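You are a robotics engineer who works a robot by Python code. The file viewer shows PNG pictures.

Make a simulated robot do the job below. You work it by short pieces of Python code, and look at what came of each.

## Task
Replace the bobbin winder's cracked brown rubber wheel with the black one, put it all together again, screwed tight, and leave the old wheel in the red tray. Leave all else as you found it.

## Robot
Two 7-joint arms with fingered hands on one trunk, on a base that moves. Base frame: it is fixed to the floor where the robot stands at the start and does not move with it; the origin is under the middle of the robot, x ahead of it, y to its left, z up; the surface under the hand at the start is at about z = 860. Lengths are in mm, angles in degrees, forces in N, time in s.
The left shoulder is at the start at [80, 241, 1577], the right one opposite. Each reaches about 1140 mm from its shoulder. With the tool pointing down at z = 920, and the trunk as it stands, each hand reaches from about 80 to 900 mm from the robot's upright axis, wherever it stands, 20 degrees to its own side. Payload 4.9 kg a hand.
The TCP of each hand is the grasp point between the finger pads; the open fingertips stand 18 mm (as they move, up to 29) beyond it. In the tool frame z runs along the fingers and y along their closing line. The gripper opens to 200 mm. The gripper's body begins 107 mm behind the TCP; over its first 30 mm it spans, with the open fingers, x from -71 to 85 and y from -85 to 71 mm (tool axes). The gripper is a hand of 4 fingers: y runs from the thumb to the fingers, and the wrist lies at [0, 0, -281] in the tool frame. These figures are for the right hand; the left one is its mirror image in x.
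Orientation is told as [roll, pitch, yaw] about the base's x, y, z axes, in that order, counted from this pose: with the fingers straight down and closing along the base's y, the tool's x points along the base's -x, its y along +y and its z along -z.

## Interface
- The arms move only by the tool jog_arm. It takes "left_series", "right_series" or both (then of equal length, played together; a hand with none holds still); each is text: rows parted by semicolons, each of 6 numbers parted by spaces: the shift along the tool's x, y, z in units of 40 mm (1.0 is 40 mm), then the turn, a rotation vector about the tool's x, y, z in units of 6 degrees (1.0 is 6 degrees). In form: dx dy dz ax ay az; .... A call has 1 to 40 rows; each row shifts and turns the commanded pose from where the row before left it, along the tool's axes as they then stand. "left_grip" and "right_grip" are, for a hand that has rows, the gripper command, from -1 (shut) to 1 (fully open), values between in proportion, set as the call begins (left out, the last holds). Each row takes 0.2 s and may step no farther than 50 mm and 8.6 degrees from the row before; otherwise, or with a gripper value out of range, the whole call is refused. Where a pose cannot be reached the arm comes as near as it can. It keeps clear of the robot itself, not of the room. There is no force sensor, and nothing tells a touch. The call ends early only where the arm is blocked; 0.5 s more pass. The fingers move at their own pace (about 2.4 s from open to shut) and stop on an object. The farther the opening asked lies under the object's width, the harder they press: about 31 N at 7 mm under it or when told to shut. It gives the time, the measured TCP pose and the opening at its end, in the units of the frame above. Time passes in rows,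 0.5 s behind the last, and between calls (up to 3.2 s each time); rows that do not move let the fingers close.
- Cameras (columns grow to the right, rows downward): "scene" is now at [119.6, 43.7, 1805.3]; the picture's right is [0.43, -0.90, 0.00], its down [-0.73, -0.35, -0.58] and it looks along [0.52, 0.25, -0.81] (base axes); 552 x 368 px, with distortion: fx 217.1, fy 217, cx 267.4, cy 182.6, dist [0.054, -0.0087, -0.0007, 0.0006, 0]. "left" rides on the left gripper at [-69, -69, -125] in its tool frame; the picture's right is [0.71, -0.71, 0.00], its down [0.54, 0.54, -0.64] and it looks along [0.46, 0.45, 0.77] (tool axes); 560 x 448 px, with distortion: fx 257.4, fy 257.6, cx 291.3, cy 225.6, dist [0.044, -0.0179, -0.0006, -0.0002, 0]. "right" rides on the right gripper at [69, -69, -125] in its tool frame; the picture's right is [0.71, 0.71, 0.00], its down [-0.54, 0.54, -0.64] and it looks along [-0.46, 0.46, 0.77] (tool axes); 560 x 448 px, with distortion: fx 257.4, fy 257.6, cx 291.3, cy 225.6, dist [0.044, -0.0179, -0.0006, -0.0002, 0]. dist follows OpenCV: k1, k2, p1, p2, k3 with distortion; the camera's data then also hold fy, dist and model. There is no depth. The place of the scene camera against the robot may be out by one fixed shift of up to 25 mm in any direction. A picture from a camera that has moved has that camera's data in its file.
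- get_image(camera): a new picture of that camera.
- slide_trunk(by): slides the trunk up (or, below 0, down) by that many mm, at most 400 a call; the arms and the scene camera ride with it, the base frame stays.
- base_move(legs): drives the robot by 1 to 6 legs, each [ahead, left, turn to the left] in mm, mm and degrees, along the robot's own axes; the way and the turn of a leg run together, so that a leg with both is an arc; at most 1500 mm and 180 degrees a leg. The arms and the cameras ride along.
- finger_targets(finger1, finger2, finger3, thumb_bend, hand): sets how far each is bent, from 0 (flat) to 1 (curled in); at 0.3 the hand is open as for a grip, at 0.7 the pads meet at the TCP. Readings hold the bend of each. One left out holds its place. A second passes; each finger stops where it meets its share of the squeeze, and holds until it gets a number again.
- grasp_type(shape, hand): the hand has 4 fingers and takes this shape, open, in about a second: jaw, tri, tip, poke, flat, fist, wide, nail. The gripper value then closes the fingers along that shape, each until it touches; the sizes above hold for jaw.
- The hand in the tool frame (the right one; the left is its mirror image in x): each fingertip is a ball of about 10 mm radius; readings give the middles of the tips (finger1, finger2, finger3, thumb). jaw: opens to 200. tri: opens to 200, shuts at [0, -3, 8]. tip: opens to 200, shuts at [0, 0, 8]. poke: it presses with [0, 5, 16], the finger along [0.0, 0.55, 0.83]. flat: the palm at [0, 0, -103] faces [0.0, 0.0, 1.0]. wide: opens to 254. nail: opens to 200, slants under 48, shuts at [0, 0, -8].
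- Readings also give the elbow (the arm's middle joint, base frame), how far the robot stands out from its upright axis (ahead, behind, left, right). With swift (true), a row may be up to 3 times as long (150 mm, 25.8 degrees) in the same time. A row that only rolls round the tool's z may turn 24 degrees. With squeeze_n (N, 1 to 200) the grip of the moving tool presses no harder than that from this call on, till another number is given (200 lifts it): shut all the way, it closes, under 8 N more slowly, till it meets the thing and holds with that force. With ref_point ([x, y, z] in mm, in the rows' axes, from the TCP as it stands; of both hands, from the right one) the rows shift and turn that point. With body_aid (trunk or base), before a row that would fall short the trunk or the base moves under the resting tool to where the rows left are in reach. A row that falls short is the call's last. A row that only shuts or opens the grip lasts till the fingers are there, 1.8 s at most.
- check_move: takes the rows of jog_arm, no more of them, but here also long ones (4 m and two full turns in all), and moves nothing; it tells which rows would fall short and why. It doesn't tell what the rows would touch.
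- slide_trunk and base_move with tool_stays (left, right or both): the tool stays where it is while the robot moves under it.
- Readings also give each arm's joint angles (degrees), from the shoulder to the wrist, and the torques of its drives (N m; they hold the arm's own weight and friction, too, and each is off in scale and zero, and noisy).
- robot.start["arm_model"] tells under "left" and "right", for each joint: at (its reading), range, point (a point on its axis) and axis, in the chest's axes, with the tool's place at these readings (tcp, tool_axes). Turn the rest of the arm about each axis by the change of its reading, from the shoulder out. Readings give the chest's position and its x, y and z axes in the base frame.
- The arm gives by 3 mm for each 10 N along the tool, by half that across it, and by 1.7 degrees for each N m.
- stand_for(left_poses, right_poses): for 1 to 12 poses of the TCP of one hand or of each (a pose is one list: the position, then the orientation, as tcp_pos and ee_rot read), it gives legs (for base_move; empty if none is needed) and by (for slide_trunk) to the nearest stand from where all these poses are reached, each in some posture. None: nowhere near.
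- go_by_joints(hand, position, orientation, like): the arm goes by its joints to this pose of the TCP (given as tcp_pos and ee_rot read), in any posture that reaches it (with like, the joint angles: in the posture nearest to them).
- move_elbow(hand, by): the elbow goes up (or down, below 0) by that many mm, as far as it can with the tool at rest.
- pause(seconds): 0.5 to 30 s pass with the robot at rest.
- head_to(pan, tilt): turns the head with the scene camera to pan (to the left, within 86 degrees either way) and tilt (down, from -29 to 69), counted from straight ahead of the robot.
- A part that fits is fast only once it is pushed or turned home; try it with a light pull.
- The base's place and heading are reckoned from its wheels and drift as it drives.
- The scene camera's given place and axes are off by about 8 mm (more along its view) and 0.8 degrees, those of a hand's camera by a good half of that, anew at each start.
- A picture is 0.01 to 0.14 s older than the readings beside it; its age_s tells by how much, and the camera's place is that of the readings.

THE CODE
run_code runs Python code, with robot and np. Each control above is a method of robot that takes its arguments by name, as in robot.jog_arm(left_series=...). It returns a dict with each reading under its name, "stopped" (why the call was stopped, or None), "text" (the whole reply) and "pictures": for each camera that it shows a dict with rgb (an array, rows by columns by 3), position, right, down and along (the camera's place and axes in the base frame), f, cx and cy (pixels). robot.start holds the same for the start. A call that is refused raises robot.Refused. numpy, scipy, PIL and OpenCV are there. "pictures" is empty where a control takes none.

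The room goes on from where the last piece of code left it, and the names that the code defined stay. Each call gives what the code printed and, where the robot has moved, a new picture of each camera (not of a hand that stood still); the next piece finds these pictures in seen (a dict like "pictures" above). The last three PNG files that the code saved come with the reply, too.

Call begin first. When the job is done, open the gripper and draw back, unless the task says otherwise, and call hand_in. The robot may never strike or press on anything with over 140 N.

Request:
begin()

```text
The code runs in /workdir/runs/start0.
time: 0.0
left_tcp_pos: [408.6, 628.8, 1000.0]
left_ee_rot: [-0.1, 0.1, 0.0]
left_finger_gap: 200.0
left_shape: jaw
left_bend: [0.3, 0.3, 0.3, 0.3]
left_fingertips: [[-110.4, -0.3, 7.9], [0.6, 110.4, 8.0], [109.9, 0.8, 7.7], [0.3, -109.8, 7.5]]
left_joint angles: [68.6, 10.0, -21.0, 106.2, 4.0, -115.3, 43.9]
left_joint torques: [-0.6, 19.11, -0.21, 12.87, 0.05, 0.03, 0.47]
left_elbow: [136.9, 343.7, 1144.6]
right_tcp_pos: [587.4, 11.0, 1010.6]
right_ee_rot: [-0.1, 0.1, 0.0]
right_finger_gap: 200.0
right_shape: jaw
right_bend: [0.3, 0.3, 0.3, 0.3]
right_fingertips: [[109.3, 0.4, 7.9], [-0.1, 108.5, 8.5], [-109.3, 0.7, 7.8], [-0.3, -109.3, 7.6]]
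right_joint angles: [-3.1, 18.7, -29.2, 97.4, 9.8, -113.4, -55.0]
right_joint torques: [0.08, 22.86, 1.5, 12.38, 0.02, 0.14, 0.11]
right_elbow: [254.8, -211.0, 1167.0]
trunk travel left (down, up): [-595.0, 245.0]
robot x, y, heading: [-1.1, -1.6, 0.1]
stands out: [707.0, 300.0, 749.0, 320.0]
chest position: [5.0, 2.9, 1576.8]
chest axes: [[1.0, 0.0, -0.0031], [0.0, 1.0, -0.0017], [0.0031, 0.0017, 1.0]]
head pan, tilt: [25.7, 54.4]
at 0 s; pictures: scene, right, left
```

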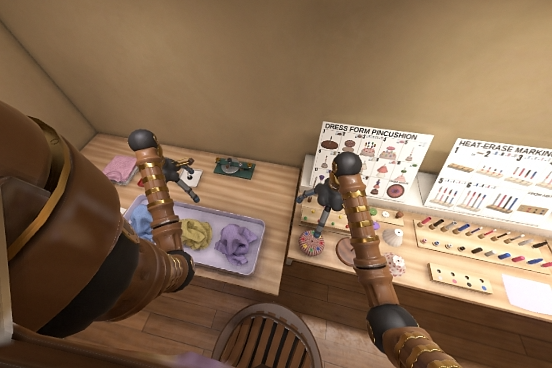

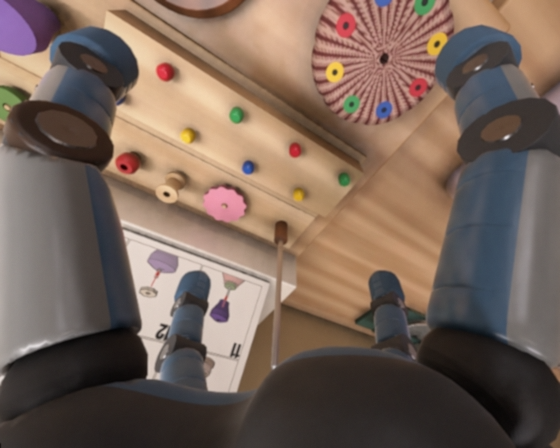

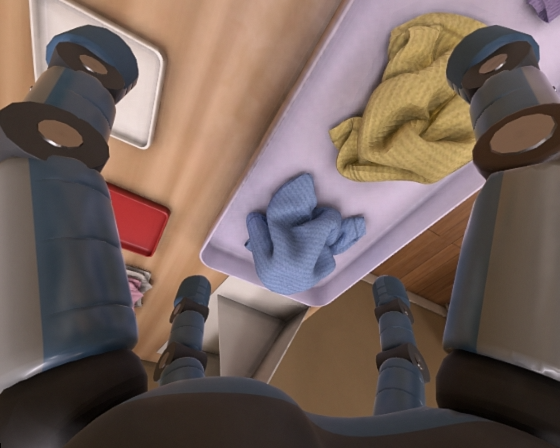

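```python
import numpy as np, cv2, json
from PIL import Image
s=robot.start
print([k for k in s.keys()])
print(s['arm_model'])
p=s['pictures']
for k in p: print(k,{a:b for a,b in p[k].items() if a!='rgb'})
im=Image.fromarray(p['scene']['rgb']).crop((80,100,330,300)).resize((1250,1000),Image.LANCZOS); im.save('a.png')
```

```text
['stopped', 'text', 'time', 'left_tcp_pos', 'left_ee_rot', 'left_finger_gap', 'left_shape', 'left_bend', 'left_fingertips', 'left_joint angles', 'left_joint torques', 'left_elbow', 'right_tcp_pos', 'right_ee_rot', 'right_finger_gap', 'right_shape', 'right_bend', 'right_fingertips', 'right_joint angles', 'right_joint torques', 'right_elbow', 'trunk travel left (down, up)', 'robot x, y, heading', 'stands out', 'chest position', 'chest axes', 'head pan, tilt', 'pictures', 'arm_model']
{'left': {'at': [68.56, 9.97, -21.01, 106.2, 4.0, -115.32, 43.89], 'range': [[-107.0, 107.0], [-66.0, 124.0], [-147.0, 147.0], [2.0, 147.0], [-164.0, 164.0], [-115.0, 115.0], [-172.0, 172.0]], 'point': [[74.8, 238.0, 111.1], [75.2, 238.2, 0.8], [84.1, 260.1, -131.3], [132.5, 341.0, -432.6], [225.4, 441.8, -412.6], [400.6, 624.3, -291.1], [401.0, 624.5, -361.1]], 'axis': [[-0.0031, -0.0017, 1.0], [0.9308, -0.3656, 0.0022], [-0.0663, -0.1629, 0.9844], [0.74, -0.6698, -0.061], [-0.6242, -0.6503, -0.433], [0.7208, -0.6931, 0.0019], [-0.0055, -0.003, 1.0]], 'slides': [False, False, False, False, False, False, False], 'tcp': [402.1, 625.2, -571.8], 'tool_axes': [[-1.0, -0.0001, -0.0055], [-0.0001, 1.0, 0.003], [0.0055, 0.003, -1.0]]}, 'right': {'at': [-3.15, 18.67, -29.22, 97.36, 9.77, -113.37, -55.01], 'range': [[-107.0, 107.0], [-66.0, 124.0], [-147.0, 147.0], [2.0, 147.0], [-164.0, 164.0], [-115.0, 115.0], [-172.0, 172.0]], 'point': [[74.8, -243.9, 110.3], [75.2, -243.7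, 0.0], [118.4, -241.1, -127.0], [252.4, -213.0, -411.6], [369.0, -140.0, -395.8], [579.5, 7.5, -283.1], [579.9, 7.6, -353.1]], 'axis': [[0.0031, 0.0017, -1.0], [0.0549, -0.9985, -0.0016], [0.3225, 0.0192, -0.9464], [0.5092, -0.8463, 0.1563], [0.75, 0.5254, 0.4017], [0.5734, -0.8193, 0.001], [0.0051, 0.0023, -1.0]], 'slides': [False, False, False, False, False, False, False], 'tcp': [580.9, 8.1, -563.8], 'tool_axes': [[-1.0, 0.0, -0.0051], [0.0, 1.0, 0.0023], [0.0051, 0.0023, -1.0]]}}
scene {'position': array([ 119.6,   43.7, 1805.3]), 'right': array([ 4.344e-01, -9.007e-01,  2.000e-04]), 'down': array([-0.7341, -0.3542, -0.5794]), 'along': array([ 0.522 ,  0.2515, -0.815 ]), 'f': 217.1, 'cx': 267.4, 'cy': 182.6, 'fy': 217.0, 'dist': array([ 0.054 , -0.0087, -0.0007,  0.0006,  0.    ]), 'model': 'radial', 'age_s': 0.109}
right {'position': array([ 517.6,  -56.5, 1134.7]), 'right': array([-0.7067,  0.7075,  0.0023]), 'down': array([0.5434, 0.5407, 0.6422]), 'along': array([ 0.453 ,  0.4551, -0.7665]), 'f': 257.4, 'cx': 291.3, 'cy': 225.6, 'fy': 257.6, 'dist': array([ 0.044 , -0.0179, -0.0006, -0.0002,  0.    ]), 'model': 'radial', 'age_s': 0.103}
left {'position': array([ 477.7,  559.3, 1124.1]), 'right': array([-0.7067, -0.7075,  0.0009]), 'down': array([-0.5414,  0.5416,  0.6431]), 'along': array([-0.4554,  0.4539, -0.7658]), 'f': 257.4, 'cx': 291.3, 'cy': 225.6, 'fy': 257.6, 'dist': array([ 0.044 , -0.0179, -0.0006, -0.0002,  0.    ]), 'model': 'radial', 'age_s': 0.12}
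at 0 s; pictures: a.png
```

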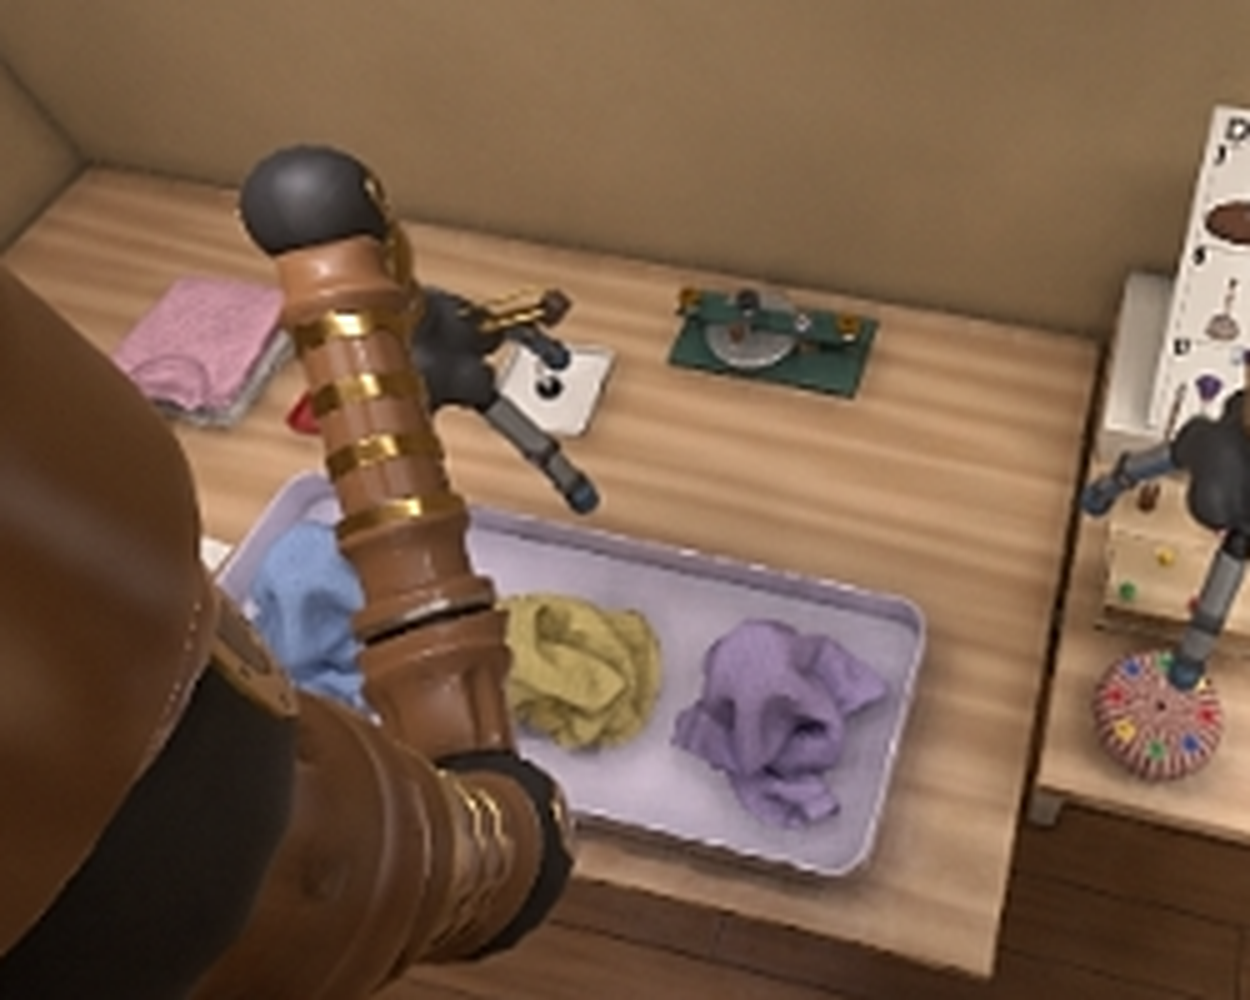

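```python
from scipy.spatial.transform import Rotation as Rot
np.set_printoptions(precision=1,suppress=True,linewidth=150)
R0=np.diag([-1.,1,-1])
def rpy2R(rpy): return Rot.from_euler('xyz',rpy,degrees=True).as_matrix()@R0
def R2rpy(R): return Rot.from_matrix(R@R0.T).as_euler('xyz',degrees=True)
def K(p): return np.array([[p['f'],0,p['cx']],[0,p.get('fy',p['f']),p['cy']],[0,0,1]])
def camR(p): return np.array([p['right'],p['down'],p['along']]).T
def ray(p,u,v):
    x=cv2.undistortPoints(np.array([[[u,v]]],float),K(p),np.array(p['dist'],float))[0,0]
    d=camR(p)@np.array([x[0],x[1],1]); return np.array(p['position'],float),d/np.linalg.norm(d)
def onz(p,u,v,z):
    o,d=ray(p,u,v); return o+d*(z-o[2])/d[2]
def proj(p,P):
    P=np.atleast_2d(np.array(P,float)); c=(P-p['position'])@camR(p)
    uv,_=cv2.projectPoints(c,np.zeros(3),np.zeros(3),K(p),np.array(p['dist'],float)); return uv[:,0]
def tri(obs):
    A=np.zeros((3,3));b=np.zeros(3)
    for p,u,v in obs:
        o,d=ray(p,u,v);M=np.eye(3)-np.outer(d,d);A+=M;b+=M@o
    X=np.linalg.solve(A,b)
    return X,[np.round(proj(p,X)[0]-[u,v],1) for p,u,v in obs]
def crop(p,box,sc=4,name='a.png',grid=True):
    im=np.array(Image.fromarray(p['rgb']).crop(box).resize(((box[2]-box[0])*sc,(box[3]-box[1])*sc),Image.BICUBIC))
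    if grid:
        st=10 if sc>=6 else 20
        for u in range((box[0]//st+1)*st,box[2],st):
            x=int((u-box[0]+.5)*sc); cv2.line(im,(x,0),(x,8),(255,255,0),1); cv2.putText(im,str(u),(x-12,20),0,.38,(255,255,0),1)
        for v in range((box[1]//st+1)*st,box[3],st):
            y=int((v-box[1]+.5)*sc); cv2.line(im,(0,y),(8,y),(255,255,0),1); cv2.putText(im,str(v),(10,y+4),0,.38,(255,255,0),1)
    Image.fromarray(im).save(name)
sc=p['scene']
for n,(u,v) in dict(winder=(233,168),pl_fl=(214,173),pl_fr=(251,179),pl_br=(256,164),black=(189.5,177),red=(141,183),tab_fr=(278,295),tab_br=(300,169),tab_bl=(97,133),tray_br=(264,221),tray_fr=(251,274)).items(): print(n,onz(sc,u,v,860))
for n,(u,v) in dict(ch=(268,305),ch2=(215,350),ch3=(322,360)).items(): print(n,onz(sc,u,v,450),onz(sc,u,v,650))
```

```text
winder [731.7 552.6 860. ]
pl_fl [655.8 628.  860. ]
pl_fr [708.  425.6 860. ]
pl_br [813.8 450.2 860. ]
black [575.4 730.9 860. ]
red [434. 932. 860.]
tab_fr [262.   66.7 860. ]
tab_br [888. 212. 860.]
tab_bl [ 606. 1443.  860.]
tray_br [516.8 252.9 860. ]
tray_fr [283.1 196.7 860. ]
ch [256.7 106.1 450. ] [236.5  96.9 650. ]
ch2 [-22.3 257.8 450. ] [ -1.4 226.2 650. ]
ch3 [ 168.4 -220.4  450. ] [ 161.2 -181.4  650. ]
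at 0 s; pictures: none, as the robot has not moved
```

```python
ST={'r':robot.start}
def upd(r):
    ST['r']=r
    if r.get('stopped'): print('STOPPED:',r['stopped'])
    return r
def pose(h):
    r=ST['r']; return np.array(r[h+'_tcp_pos'],float),rpy2R(r[h+'_ee_rot'])
def mkrows(p0,Ra,p1,Rb,step=40,astep=7,n=None):
    rv=Rot.from_matrix(Ra.T@Rb).as_rotvec(degrees=True)
    if n is None: n=int(max(1,np.ceil(np.linalg.norm(p1-p0)/step),np.ceil(np.linalg.norm(rv)/astep)))
    rows=[];R=Ra.copy();dR=Rot.from_rotvec(rv/n,degrees=True).as_matrix()
    for i in range(n):
        d=R.T@((p1-p0)/n); rows.append(list(d/40)+list(rv/n/6)); R=R@dR
    return rows
def ser(rows): return '; '.join(' '.join('%.5f'%x for x in r) for r in rows)
def show(h):
    r=ST['r']; print(h,'pos',r[h+'_tcp_pos'],'rot',r[h+'_ee_rot'],'gap',r[h+'_finger_gap'],'J',r[h+'_joint angles'],'t',r['time'])
def jog(h,rows,grip=None,**kw):
    for i in range(0,len(rows),40):
        a={h+'_series':ser(rows[i:i+40])}
        if grip is not None: a[h+'_grip']=grip
        r=upd(robot.jog_arm(**a,**kw))
        if r.get('stopped'): break
    return r
def move(h,p=None,R=None,d=None,step=40,astep=7,grip=None,quiet=False,**kw):
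    p0,Ra=pose(h)
    p1=p0.copy() if p is None else np.array(p,float)
    if d is not None: p1=p1+np.array(d,float)
    Rb=Ra if R is None else (rpy2R(R) if np.ndim(R)==1 else R)
    r=jog(h,mkrows(p0,Ra,p1,Rb,step,astep),grip,**kw)
    if not quiet: show(h)
    return r
def chk(h,p,R):
    p0,Ra=pose(h); Rb=rpy2R(R) if np.ndim(R)==1 else R
    r=robot.check_move(**{h+'_series':ser(mkrows(p0,Ra,np.array(p,float),Rb,100,20))}); print(r['text']); return r
def img(c):
    r=robot.get_image(camera=c); return r['pictures'][c]
r=move('left',d=[0,0,120])
print(r['text'])
ims=[]
for pan,tilt in [(60,50),(85,65),(0,65)]:
    upd(robot.head_to(pan=pan,tilt=tilt)); ims.append(img('scene'))
Image.fromarray(np.vstack([i['rgb'] for i in ims])).save('a.png')
upd(robot.head_to(pan=35,tilt=45));
```

```text
left pos [407.2, 625.8, 1120.9] rot [-0.2, 0.2, 0.0] gap 200.0 J [-9.4, 59.2, 92.3, 115.4, -60.8, -100.9, -13.8] t 9.2
time: 9.2
left_tcp_pos: [407.2, 625.8, 1120.9]
left_ee_rot: [-0.2, 0.2, 0.0]
left_finger_gap: 200.0
left_shape: jaw
left_bend: [0.3, 0.3, 0.3, 0.3]
left_fingertips: [[-110.4, -0.3, 7.9], [0.6, 110.4, 8.0], [109.9, 0.8, 7.7], [0.3, -109.8, 7.5]]
left_joint angles: [-9.4, 59.2, 92.3, 115.4, -60.8, -100.9, -13.8]
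left_joint torques: [-0.82, 22.66, -12.98, 6.42, -0.02, 0.0, 0.47]
left_elbow: [465.7, 220.0, 1348.0]
right_tcp_pos: [587.3, 10.8, 1010.9]
right_ee_rot: [-0.1, 0.1, 0.0]
right_finger_gap: 200.0
right_shape: jaw
right_bend: [0.3, 0.3, 0.3, 0.3]
right_fingertips: [[109.3, 0.4, 7.9], [-0.1, 108.5, 8.5], [-109.3, 0.7, 7.8], [-0.3, -109.3, 7.6]]
right_joint angles: [-3.2, 18.6, -29.3, 97.6, 9.7, -113.6, -54.9]
right_joint torques: [-0.16, 23.27, 1.83, 12.97, 0.01, 0.15, 0.17]
right_elbow: [254.8, -211.0, 1167.0]
left joints allow a turn about the tool's z of: [170.0, -190.0]
trunk travel left (down, up): [-595.0, 245.0]
robot x, y, heading: [-1.1, -1.6, 0.1]
stands out: [707.0, 300.0, 747.0, 321.0]
chest position: [6.0, 2.4, 1576.3]
chest axes: [[1.0, 0.0, -0.004], [0.0, 1.0, -0.0014], [0.004, 0.0014, 1.0]]
head pan, tilt: [25.7, 54.4]
at 15 s; pictures: scene, left, a.png
```

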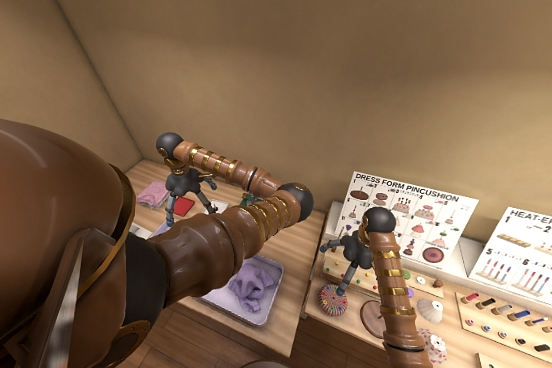

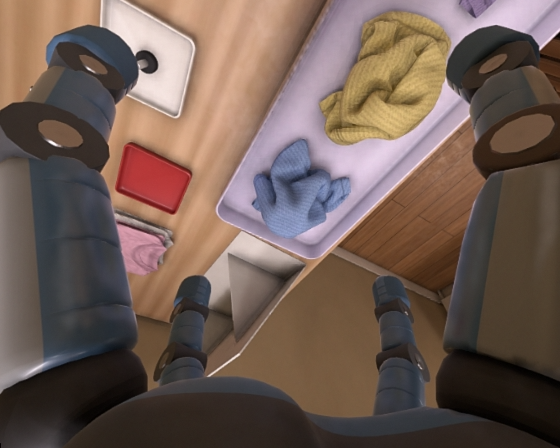

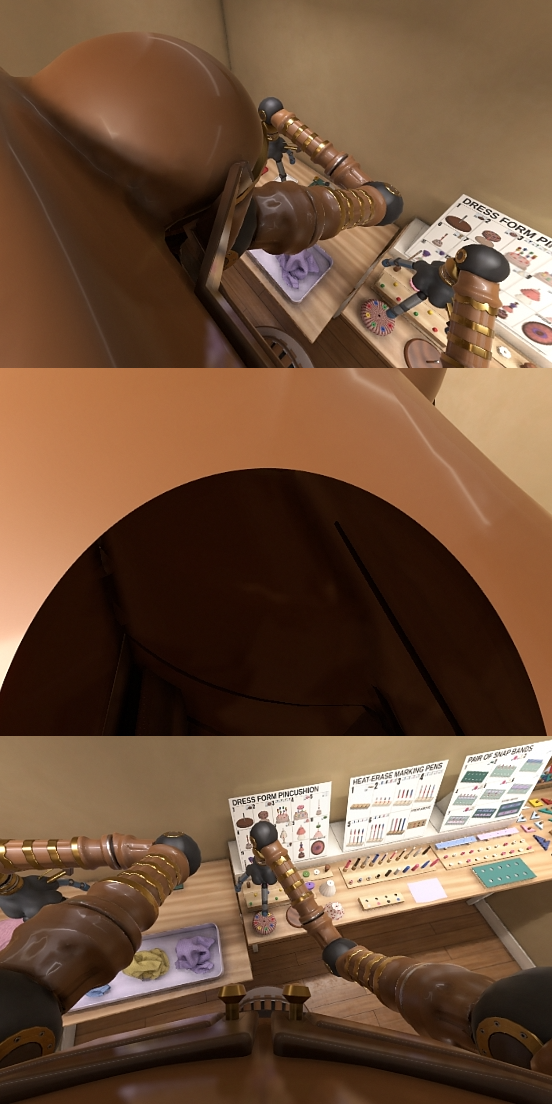

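```python
L0=robot.start['pictures']['left']; L1=seen['left']; S0=robot.start['pictures']['scene']
for a,b in [((171,208),(192,172)),((151,256),(176,214)),((165,52),(195,38)),((150,149),(179,118)),((201,258),(217,211))]:
    print(tri([(L0,*a),(L1,*b)]))
print(tri([(L1,146,61),(S0,189.5,177)]))
print(tri([(L1,193,37),(S0,196,186.5),(L0,163,50)]))
crop(L1,(60,0,260,290),4)
```

```text
(array([440.4, 861.7, 795.4]), [array([0.1, 0. ]), array([-0. , -0.1])])
(array([416.3, 949. , 824.1]), [array([0.9, 0.4]), array([-0.7, -0.4])])
(array([540.6, 669.6, 821.3]), [array([-1.3, -2.4]), array([0.9, 1.8])])
(array([506. , 778.5, 815.4]), [array([-0.5, -0.5]), array([0.4, 0.4])])
(array([370.2, 857.6, 857.9]), [array([ 0., -0.]), array([-0., -0.])])
(array([560. , 708.7, 891.1]), [array([-0.2, -0.6]), array([-0.1,  0. ])])
(array([534.5, 655.2, 869.1]), [array([2.9, 0.7]), array([0. , 0.2]), array([-5.6, -1.3])])
at 15 s; pictures: a.png
```

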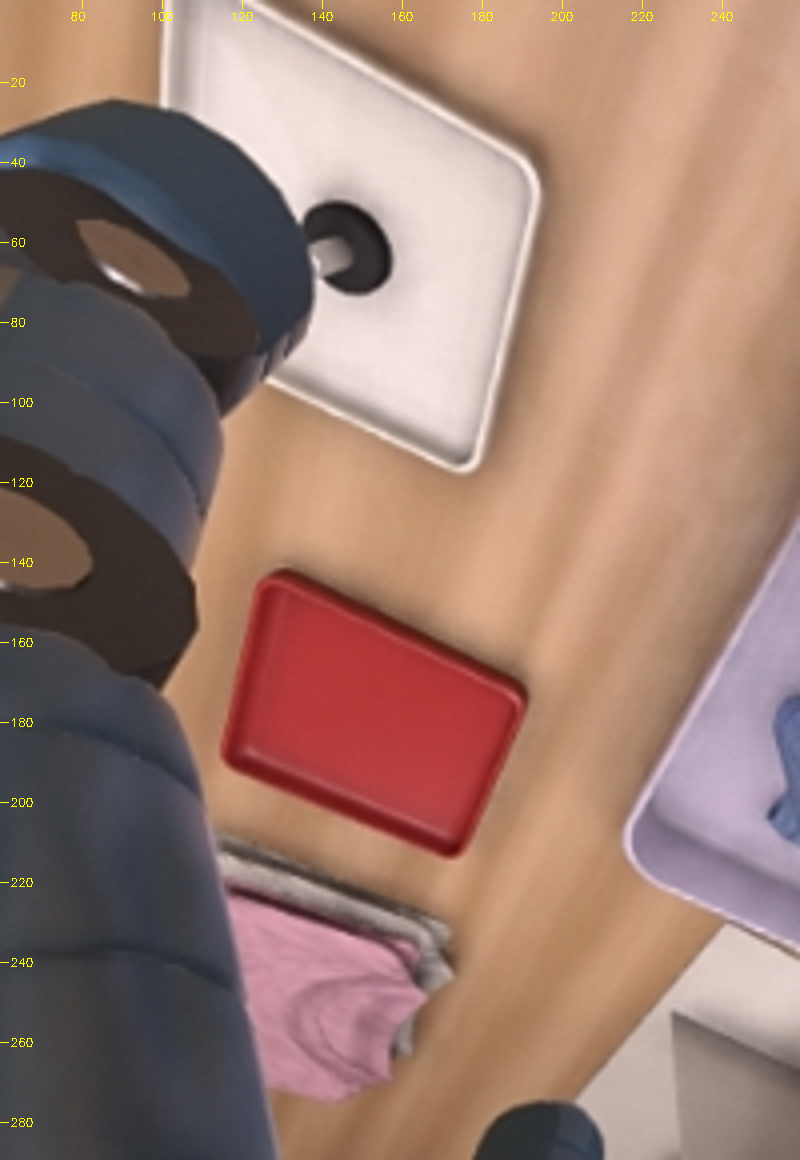

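```python
upd(robot.slide_trunk(by=150)); show('left');show('right')
r=upd(robot.base_move(legs=[[-70,0,0],[0,0,13]])); print(r['robot x, y, heading'])
upd(robot.head_to(pan=15,tilt=58));
```

```text
left pos [408.2, 628.4, 1270.6] rot [-0.2, 0.2, 0.0] gap 200.0 J [-9.4, 59.6, 92.6, 115.5, -61.1, -100.5, -14.1] t 17.7
right pos [587.9, 12.0, 1158.7] rot [-0.1, 0.2, 0.0] gap 200.0 J [-3.1, 18.6, -29.4, 97.5, 9.7, -113.5, -54.9] t 17.7
[-68.4, -1.7, 13.0]
at 21 s; pictures: scene, right, left
```

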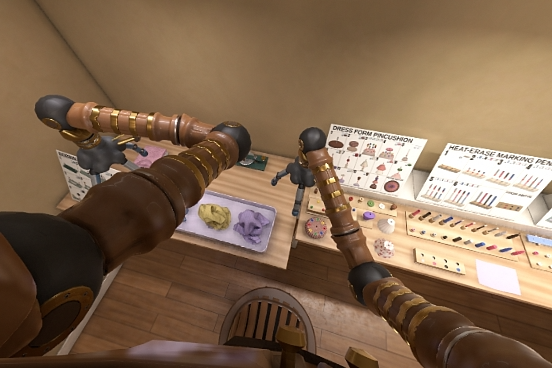

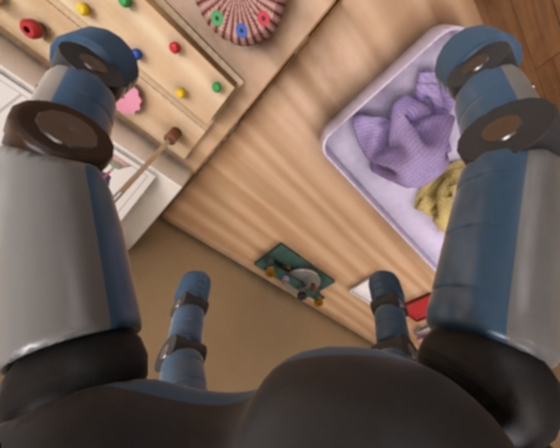

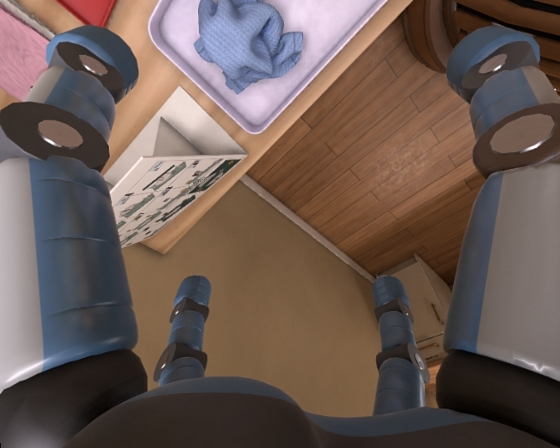

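```python
TH=13.0
Rz=lambda a: Rot.from_euler('z',a,degrees=True).as_matrix()
def T(a,t,z): return Rz(TH)@np.array([a,t,z],float)
def Ti(P): return Rz(-TH)@np.array(P,float)
print(Ti(pose('left')[0]),Ti(pose('right')[0]))
try:
    r=upd(robot.go_by_joints(hand='left',position=list(T(480,330,1230)),orientation=[0,0,13],like=[10,40,-10,90,20,-110,0])); show('left'); print(r['left_elbow'],r['stands out'])
except robot.Refused as e: print(e)
```

```text
[ 340.2  641.4 1271.6] [ 518.9   26.4 1158.6]
left pos [393.9, 428.3, 1230.5] rot [0.0, 0.0, 13.0] gap 200.0 J [-54.8, 56.2, 98.4, 118.0, -56.1, -98.8, 26.9] t 25.1
[257.0, 35.7, 1473.7] [707.0, 300.0, 436.0, 324.0]
at 25 s; pictures: scene, left
```

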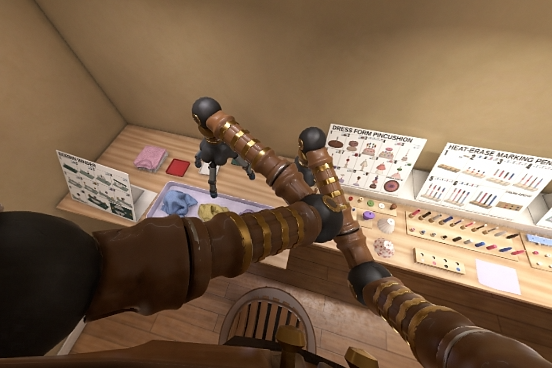

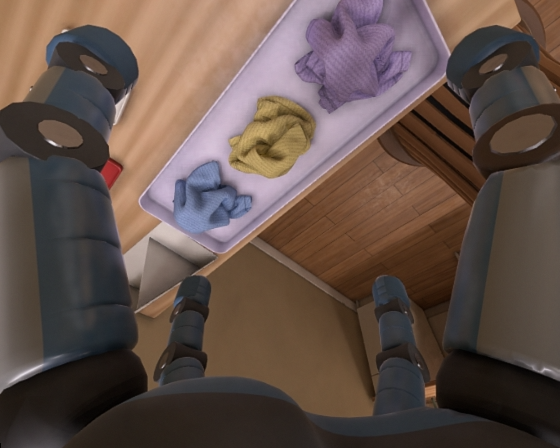

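```python
from scipy.optimize import least_squares
AM=robot.start['arm_model']
def chest():
    r=ST['r']; return np.array(r['chest position'],float),np.array(r['chest axes'],float).T
def fk(h,q,full=False):
    m=AM[h];Rm=np.eye(3);t=np.zeros(3);pts=[]
    for i in range(7):
        ax=np.array(m['axis'][i]);ax=ax/np.linalg.norm(ax);pt=np.array(m['point'][i])
        pts.append(Rm@pt+t)
        Ri=Rot.from_rotvec(ax*(q[i]-m['at'][i]),degrees=True).as_matrix()
        t=t+Rm@(pt-Ri@pt);Rm=Rm@Ri
    P=Rm@np.array(m['tcp'])+t;R=Rm@np.array(m['tool_axes']).T
    c,C=chest()
    if full: return C@P+c,C@R,[C@x+c for x in pts]
    return C@P+c,C@R
def ik(h,P,R,q0,w=0.02,dc=np.zeros(3)):
    R=rpy2R(R) if np.ndim(R)==1 else R
    rg=np.array(AM[h]['range']);q0=np.clip(np.array(q0,float),rg[:,0]+1,rg[:,1]-1)
    def f(q):
        p,r=fk(h,q);return np.r_[p+dc-P,Rot.from_matrix(r@R.T).as_rotvec(degrees=True)*5,w*(q-q0)]
    s=least_squares(f,q0,bounds=(rg[:,0],rg[:,1]));return s.x,np.linalg.norm(s.fun[:6])
print(fk('left',ST['r']['left_joint angles'])[0],pose('left')[0])
for z in (1230,1150,1080):
  for q0 in ([10,40,-10,90,20,-110,0],[50,50,-60,110,50,-100,0],[80,70,-90,110,60,-90,0]):
    q,e=ik('left',T(480,330,z),[0,0,13],q0);print(z,q,round(e,1),Ti(fk('left',q,True)[2][3]))
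```

```text
[ 392.   426.5 1233. ] [ 393.9  428.3 1230.5]
1230 [ -54.9   35.6   84.5  117.3  -39.6 -115.    42.4] 0.0 [ 199.2   61.5 1365.2]
1230 [  73.6   35.4  -84.4  117.3   39.7 -115.   118.9] 0.0 [ 127.9  494.1 1365.2]
1230 [  73.6   35.4  -84.4  117.3   39.7 -115.   118.9] 0.0 [ 127.9  494.1 1365.2]
1150 [ -50.5   12.2   67.5  110.8  -12.3 -115.    68.3] 0.1 [ 113.3  193.4 1292.8]
1150 [  68.9   12.   -67.1  110.8   12.3 -115.    93. ] 0.0 [  88.9  341.9 1292.9]
1150 [  77.1   20.1  -81.5  110.8   21.7 -112.4  102.5] 0.0 [  89.6  400.6 1309.3]
1080 [  13.     3.    -3.8  103.7    0.3 -106.6   81. ] 0.0 [  77.7  265.8 1282.4]
1080 [  58.1    4.7  -51.7  103.7    3.9 -106.5   84.7] 0.0 [  74.5  289.5 1283.2]
1080 [  82.4   16.8  -86.7  103.6   17.4 -103.9   98.6] 0.0 [  72.6  379.  1299.7]
at 25 s; pictures: none, as the robot has not moved
```

```python
try:
    r=upd(robot.go_by_joints(hand='left',position=list(T(480,330,1180)),orientation=[0,0,13],like=[78,32,-86,113,35,-111,115])); show('left'); print(Ti(r['left_elbow']),r['stands out'])
except robot.Refused as e: print(e)
```

```text
left pos [393.2, 429.0, 1179.1] rot [-0.1, 0.0, 13.0] gap 200.0 J [76.9, 36.3, -91.8, 114.2, 38.5, -108.1, 119.4] t 37.3
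[ 111.9  506.  1365.2] [707.0, 300.0, 580.0, 321.0]
at 37 s; pictures: scene, left
```

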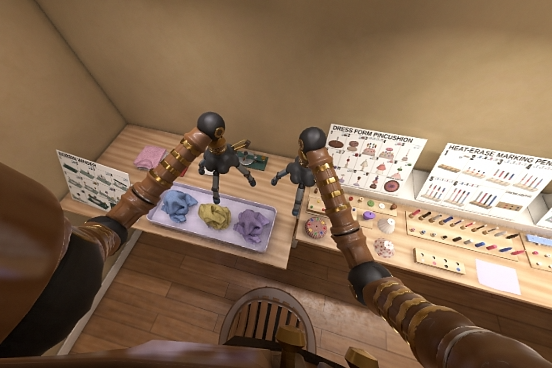

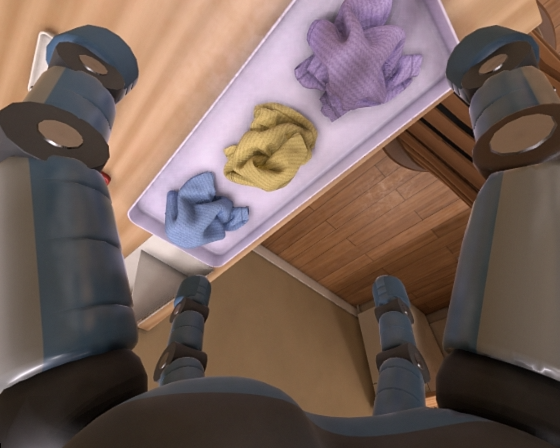

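```python
S1=seen['scene']
crop(S1,(40,135,160,235),8)
for n,(u,v) in dict(bl=(72,199),br=(137,225),tabFL=(58,207),tabFR=(286,269),tabBL=(127,124),winder=(251,161)).items(): print(n,Ti(onz(S1,u,v,830)))
for z in (1000,1050,1100,1150): print(z,Ti(onz(S1,55,150,z)),Ti(onz(S1,129,174,z)))
print(Ti(onz(S1,58,353,0)),Ti(onz(S1,130,250,0)))
print(tri([(S0,233,168),(S1,251,161)]))
```

```text
bl [ 337.4 1251.1  830. ]
br [289.8 822.3 830. ]
tabFL [ 277.2 1286.3  830. ]
tabFR [274.9   6.6 830. ]
tabBL [ 941.4 1310.5  830. ]
winder [858.6 366.  830. ]
1000 [ 526.1 1361.7 1000. ] [ 489.2  898.9 1000. ]
1050 [ 501.2 1292.1 1050. ] [ 466.3  853.6 1050. ]
1100 [ 476.3 1222.5 1100. ] [ 443.3  808.4 1100. ]
1150 [ 451.4 1152.9 1150. ] [ 420.4  763.2 1150. ]
[-473.3 1382.2    0. ] [ 249.1 1329.3    0. ]
(array([ 617.6,  455.8, 1040.5]), [array([ 0.3, -0.5]), array([-0.2,  0.4])])
at 37 s; pictures: a.png
```

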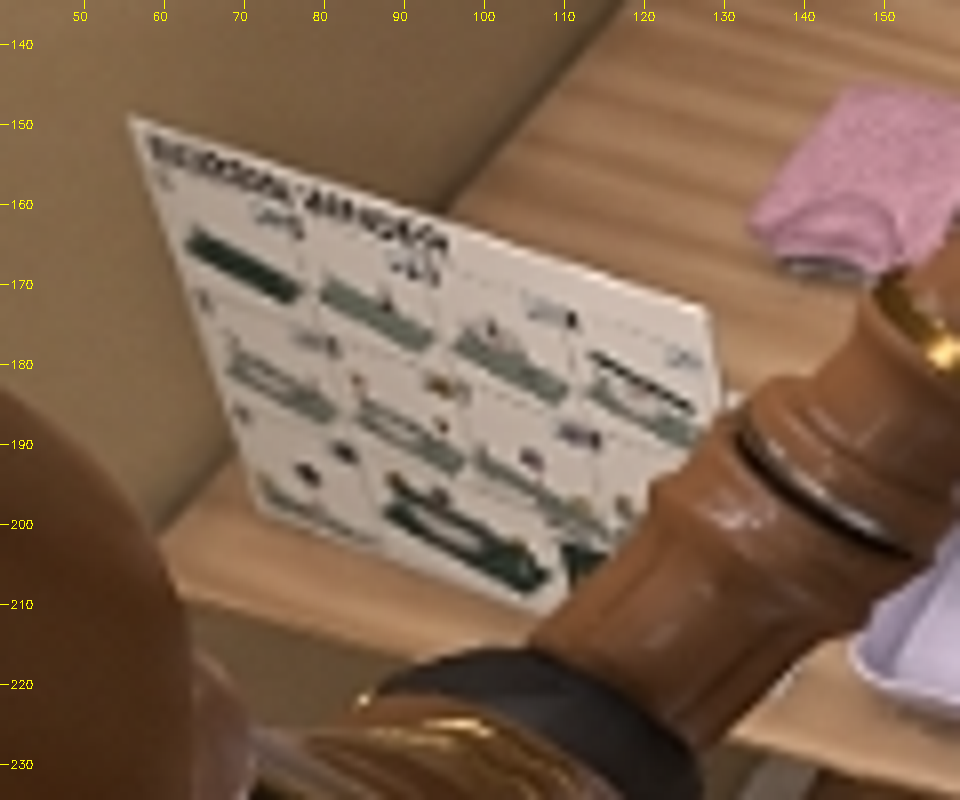

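```python
move('left',T(400,280,1160),[0,0,-30]); print(Ti(ST['r']['left_elbow']))
r=upd(robot.base_move(legs=[[0,430,0]])); print(r['robot x, y, heading'],r['stands out']); show('left');show('right')
upd(robot.head_to(pan=5,tilt=52));
```

```text
left pos [326.4, 363.4, 1162.1] rot [0.0, 0.1, -29.9] gap 200.0 J [79.7, 50.5, -113.2, 124.2, 45.2, -96.2, 97.6] t 39.3
[ 109.2  576.3 1429.2]
[-165.1, 415.4, 13.4] [707.0, 300.0, 657.0, 319.0]
left pos [228.2, 786.0, 1161.0] rot [0.0, 0.1, -29.5] gap 200.0 J [79.7, 50.5, -113.3, 124.2, 45.2, -96.2, 97.6] t 43.0
right pos [404.2, 567.5, 1160.1] rot [-0.2, 0.1, 13.4] gap 200.0 J [-3.1, 18.7, -29.4, 97.6, 9.8, -113.6, -54.9] t 43.0
at 44 s; pictures: scene, right, left
```

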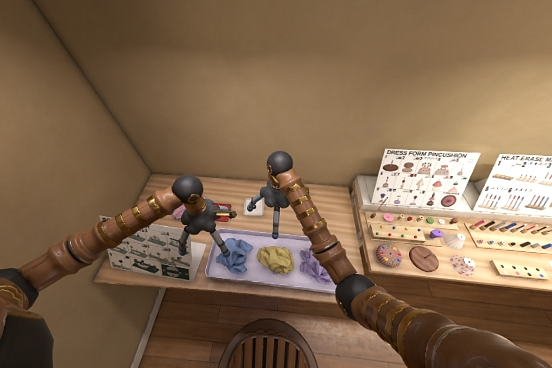

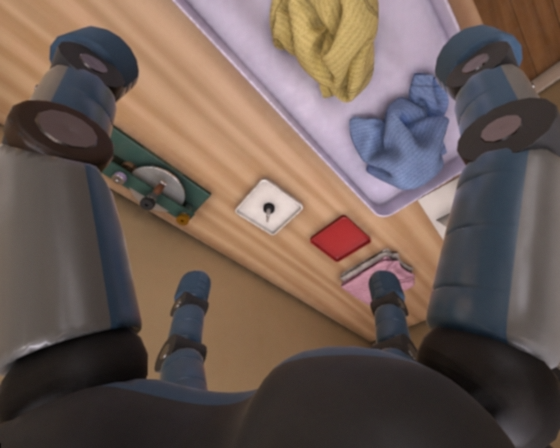

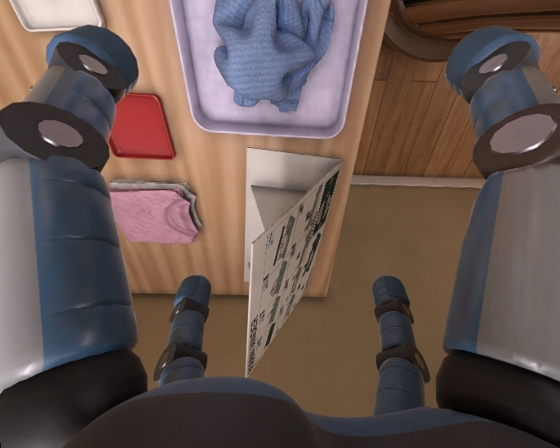

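```python
CAM={}
for h in ('left','right'):
    p=robot.start['pictures'][h];P=np.array(robot.start[h+'_tcp_pos']);R=rpy2R(robot.start[h+'_ee_rot'])
    CAM[h]=(R.T@(p['position']-P),R.T@camR(p))
print(CAM)
def lookpose(h,cam,target,down):
    al=np.array(target,float)-cam;al/=np.linalg.norm(al)
    dn=np.array(down,float);dn=dn-al*(dn@al);dn/=np.linalg.norm(dn);rt=np.cross(dn,al)
    Rc=np.array([rt,dn,al]).T;R=Rc@np.linalg.inv(CAM[h][1]);U,_,V=np.linalg.svd(R);R=U@V
    return cam-R@CAM[h][0],R
def path_ik(h,P,R,n=12):
    p0,Ra=pose(h);R=rpy2R(R) if np.ndim(R)==1 else R;q=np.array(ST['r'][h+'_joint angles'])
    rv=Rot.from_matrix(Ra.T@R).as_rotvec()
    for i in range(1,n+1):
        q,e=ik(h,p0+(P-p0)*i/n,Ra@Rot.from_rotvec(rv*i/n).as_matrix(),q,w=0.2)
        if i%3==0: print(q,round(e,1),'elbow',Ti(fk(h,q,True)[2][3]))
P,R=lookpose('left',T(70,1030,1130),T(365,1030,1020),[0,0,1])
print(Ti(P),R2rpy(R)); path_ik('left',P,R); chk('left',P,R);
```

```text
{'left': (array([ -68.9,  -69.7, -124.1]), array([[ 0.7,  0.5,  0.5],
       [-0.7,  0.5,  0.5],
       [ 0. , -0.6,  0.8]])), 'right': (array([  70. ,  -67.7, -123.9]), array([[ 0.7, -0.5, -0.5],
       [ 0.7,  0.5,  0.5],
       [-0. , -0.6,  0.8]]))}
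[ 216.4 1029.5 1070.3] [  21.8   20.5 -118. ]
[  88.8   63.2 -127.8  129.4   37.1  -82.    78.9] 0.2 elbow [  52.1 1073.7 1501.7]
[  95.7   75.7 -141.4  130.8   24.   -63.    62.4] 0.2 elbow [  -5.9 1112.  1583.8]
[ 107.    81.  -147.   125.5   16.2  -43.3   35.3] 10.3 elbow [ -95.2 1109.5 1622. ]
[ 107.    86.1 -147.   112.9   34.5  -22.5   -4.3] 56.6 elbow [ -97.4 1116.6 1660.6]
left hand would fall short: row 4, 5 (row 4: joint 1, 3 at its end (1 is at the shoulder); short by 37.0 mm and 9.0 degrees; another posture of the arm reaches the last pose; with body_aid the robot looks for a place from which the rows are in reach)
left fingertips at the last pose, as now bent (base frame): [[-64.0, 963.0, 1025.0], [68.0, 994.0, 1102.0], [33.0, 1145.0, 1102.0], [-99.0, 1115.0, 1025.0]]
at 44 s; pictures: scene
```

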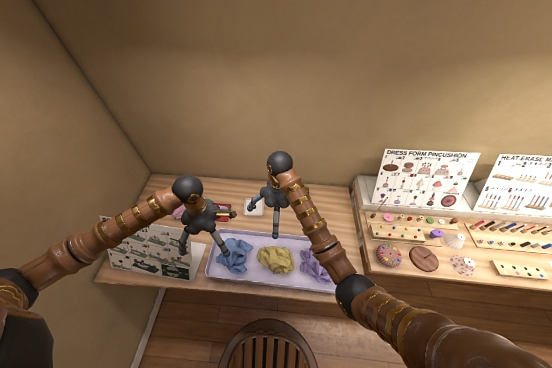

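```python
for q0 in ([80,10,-20,100,0,-100,0],[100,20,-60,110,30,-90,0],[40,20,40,110,-30,-90,0]):
    q,e=ik('left',P,R,q0);print(q,round(e,1),Ti(fk('left',q,True)[2][3]))
print(ST['r']['left_elbow'])
```

```text
[  76.7  -13.6    1.8  113.9   29.4  -93.4 -120.2] 0.0 [  -2.3  623.4 1281.3]
[  99.1  -14.3  -16.   113.9   25.6  -96.1 -125.4] 0.0 [  36.7  617.5 1282.5]
[  28.   -18.9   38.5  113.9   38.   -85.  -107.6] 0.0 [ -99.3  654.7 1292.2]
[-122.6, 1007.3, 1431.0]
at 44 s; pictures: none, as the robot has not moved
```

```python
P1=T(290,760,1130);R1=Rz(-10)@R
print(R2rpy(R1))
path_ik('left',T(300,720,1130),[8,0,-60])
chk('left',T(300,720,1130),[8,0,-60]);
for q0 in ([80,10,-20,100,0,-100,0],):
    q,e=ik('left',T(300,720,1130),[8,0,-60],q0);print(q,round(e,1),Ti(fk('left',q,True)[2][3]))
    q,e=ik('left',T(300,720,1080),[0,0,-60],q0);print(q,round(e,1),Ti(fk('left',q,True)[2][3]))
    q,e=ik('left',T(400,640,1080),[0,0,-60],q0);print(q,round(e,1),Ti(fk('left',q,True)[2][3]))
```

```text
[  21.8   20.5 -128. ]
[  82.1   53.1 -119.1  127.2   42.4  -92.8   93.2] 0.0 elbow [  94.7 1024.5 1441.4]
[  83.9   56.  -125.   130.3   38.8  -89.4   89.3] 0.0 elbow [  82.9 1039.  1456.4]
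[  85.2   59.  -130.8  133.1   34.6  -85.8   85.8] 0.0 elbow [  73.2 1052.5 1472.6]
[  86.    62.  -136.7  135.4   29.5  -82.2   82.6] 0.0 elbow [  65.7 1064.5 1489.1]
every row is in reach
left fingertips at the last pose, as now bent (base frame): [[188.0, 676.0, 1122.0], [227.0, 826.0, 1137.0], [78.0, 866.0, 1122.0], [39.0, 717.0, 1106.0]]
[ 50.6 -31.1 -29.8 135.4 -13.8 -99.4 -12.1] 0.0 [ -96.5  518.3 1324.1]
[  52.8  -26.5  -31.5  126.   -13.8 -102.6  -10.5] 0.0 [ -69.9  538.9 1309.8]
[  52.7  -13.1  -51.   114.9  -10.6 -106.3   11.2] 0.0 [  -6.5  606.2 1284.3]
at 44 s; pictures: scene
```

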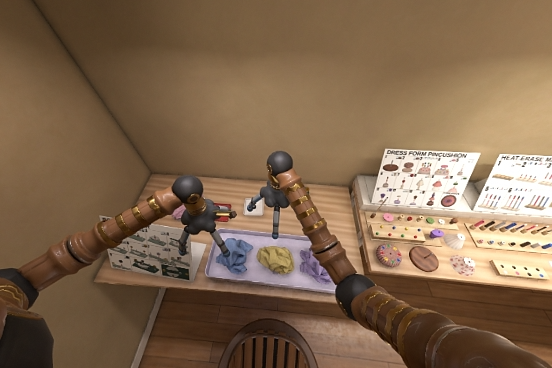

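```python
move('left',T(310,680,1100),[8,0,-60])
r=upd(robot.move_elbow(hand='left',by=-160)); show('left'); print(Ti(r['left_elbow']))
P,R=lookpose('left',T(70,1030,1130),T(365,1030,1020),[0,0,1])
path_ik('left',T(210,800,1090),R);chk('left',T(210,800,1090),R);
```

```text
left pos [149.5, 733.6, 1100.7] rot [8.1, 0.3, -60.2] gap 200.0 J [80.8, 56.6, -137.1, 131.1, 26.5, -83.9, 85.5] t 45.6
left pos [150.3, 735.1, 1099.8] rot [7.9, 0.1, -60.0] gap 200.0 J [106.7, 39.6, -140.4, 131.0, 17.1, -93.9, 60.1] t 47.3
[ -39.9  941.3 1360.6]
[ 105.    49.8 -146.   134.    12.6  -84.7   53.4] 0.1 elbow [ -50.6 1000.8 1410.5]
[ 101.1   59.2 -147.   135.4   13.1  -76.7   45.2] 26.0 elbow [ -38.9 1049.9 1466.2]
[ 107.    64.3 -147.   135.8   15.5  -67.8   24.8] 55.3 elbow [ -82.7 1063.4 1499.9]
[ 107.    71.7 -147.   134.9   19.1  -56.9    9.3] 82.8 elbow [ -90.5 1088.1 1552.1]
left hand would fall short: row 2, 3, 4 (row 2: joint 3 at its end (1 is at the shoulder); short by 33.0 mm and 13.0 degrees; another posture of the arm reaches the last pose; with body_aid the robot looks for a place from which the rows are in reach)
left fingertips at the last pose, as now bent (base frame): [[-19.0, 736.0, 1044.0], [112.0, 766.0, 1121.0], [77.0, 917.0, 1121.0], [-54.0, 887.0, 1044.0]]
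at 47 s; pictures: scene, left
```

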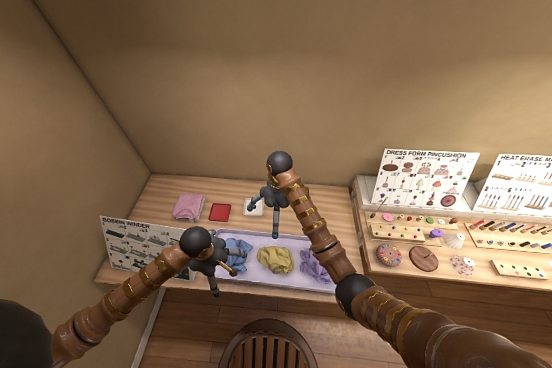

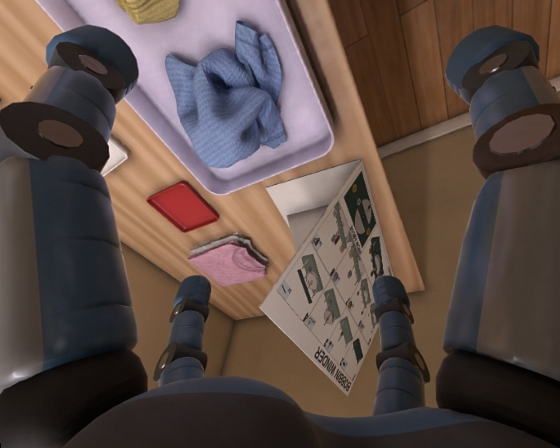

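```python
P,R=lookpose('right',T(640,300,1130),T(870,366,900),[0,0,1])
print(Ti(P),R2rpy(R)); path_ik('right',P,R); chk('right',P,R);
```

```text
[ 746.1  328.5 1017.1] [  4.2  -4.4 -16.1]
[  -1.3   21.6  -26.7   87.7    9.8 -105.6  -53.4] 0.0 elbow [ 212.9  229.2 1322.6]
[ -0.2  25.3 -24.2  76.8  10.1 -97.  -51.3] 0.1 elbow [ 239.9  224.1 1336.7]
[ -0.1  30.7 -21.7  62.9  10.8 -87.3 -48.7] 0.1 elbow [ 276.2  222.2 1360.1]
[ -1.3  39.2 -19.2  42.8  12.1 -74.6 -46.3] 0.3 elbow [ 327.5  227.5 1403.3]
every row is in reach
right fingertips at the last pose, as now bent (base frame): [[549.0, 519.0, 1003.0], [683.0, 593.0, 1020.0], [758.0, 459.0, 1020.0], [624.0, 383.0, 1003.0]]
at 47 s; pictures: scene
```

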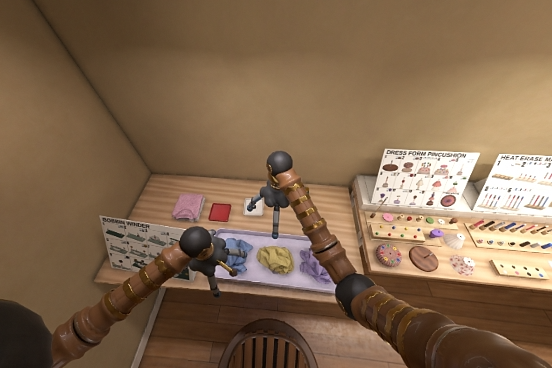

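```python
move('right',P+[0,0,20],R); RA=img('right'); crop(RA,(130,90,430,310),4)
```

```text
right pos [653.1, 489.6, 1038.2] rot [4.0, -4.4, -16.1] gap 200.0 J [-0.4, 37.5, -18.9, 49.3, 11.3, -79.2, -46.0] t 49.9
at 50 s; pictures: scene, right, a.png
```

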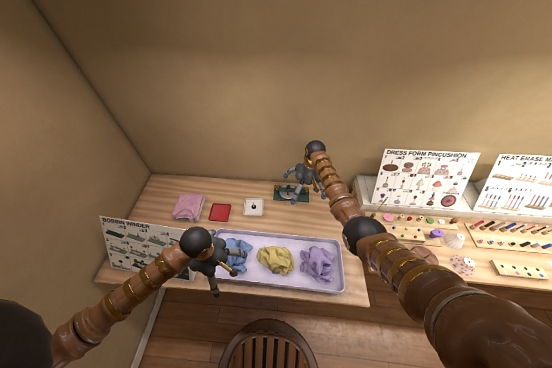

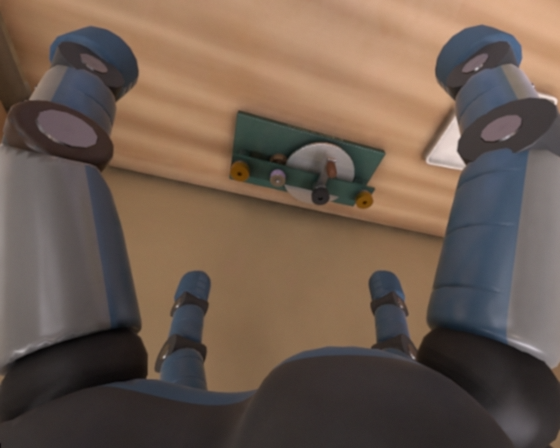

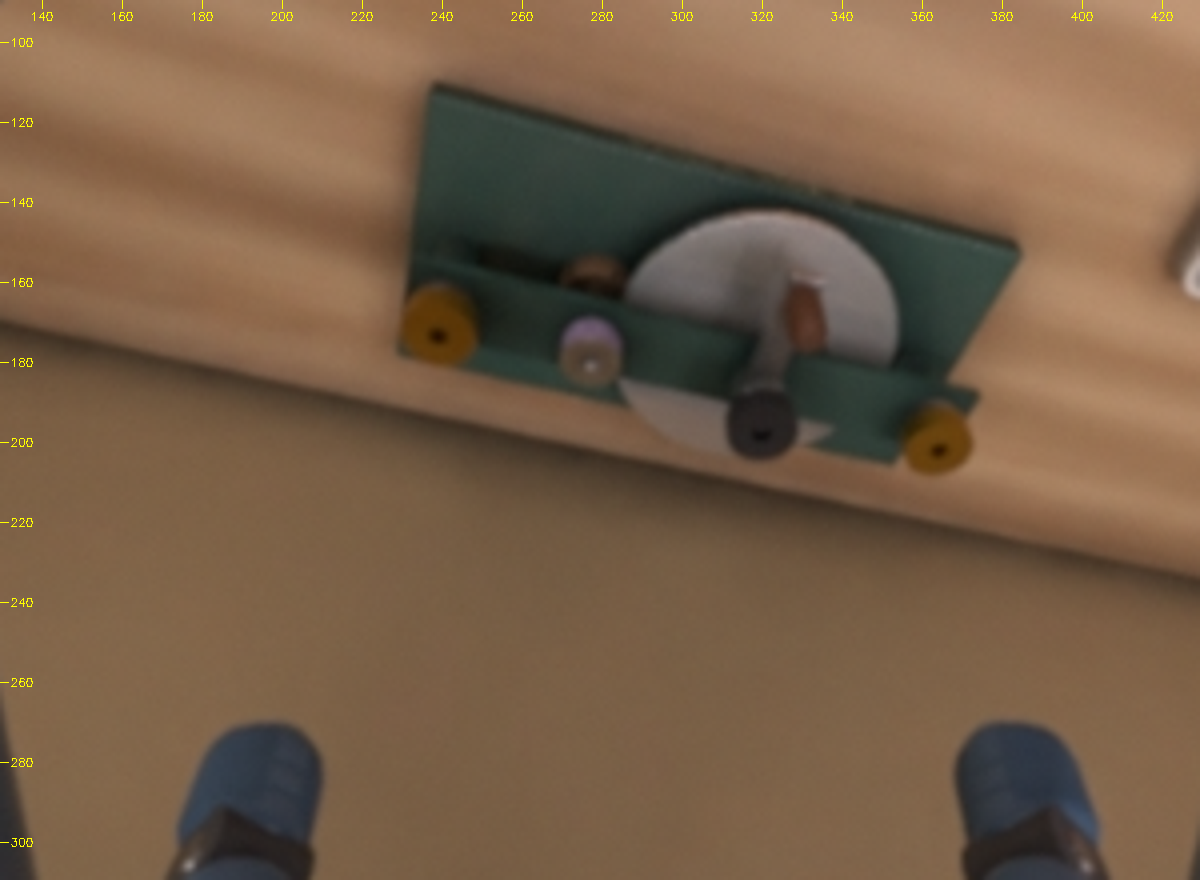

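```python
move('left',T(470,600,1070),[0,0,-50]); print(Ti(ST['r']['left_elbow']))
r=upd(robot.move_elbow(hand='left',by=-150)); show('left'); print(Ti(r['left_elbow']))
```

```text
left pos [327.2, 689.8, 1069.6] rot [0.0, 0.0, -49.9] gap 200.0 J [64.5, 23.9, -96.0, 104.3, 24.1, -100.4, 63.5] t 52.1
[ 125.4  829.6 1315.3]
left pos [325.3, 689.5, 1072.7] rot [0.0, -0.1, -49.9] gap 200.0 J [49.2, 3.7, -63.2, 104.3, 3.4, -105.6, 41.6] t 53.9
[  71.6  699.9 1283.7]
at 54 s; pictures: scene, left
```

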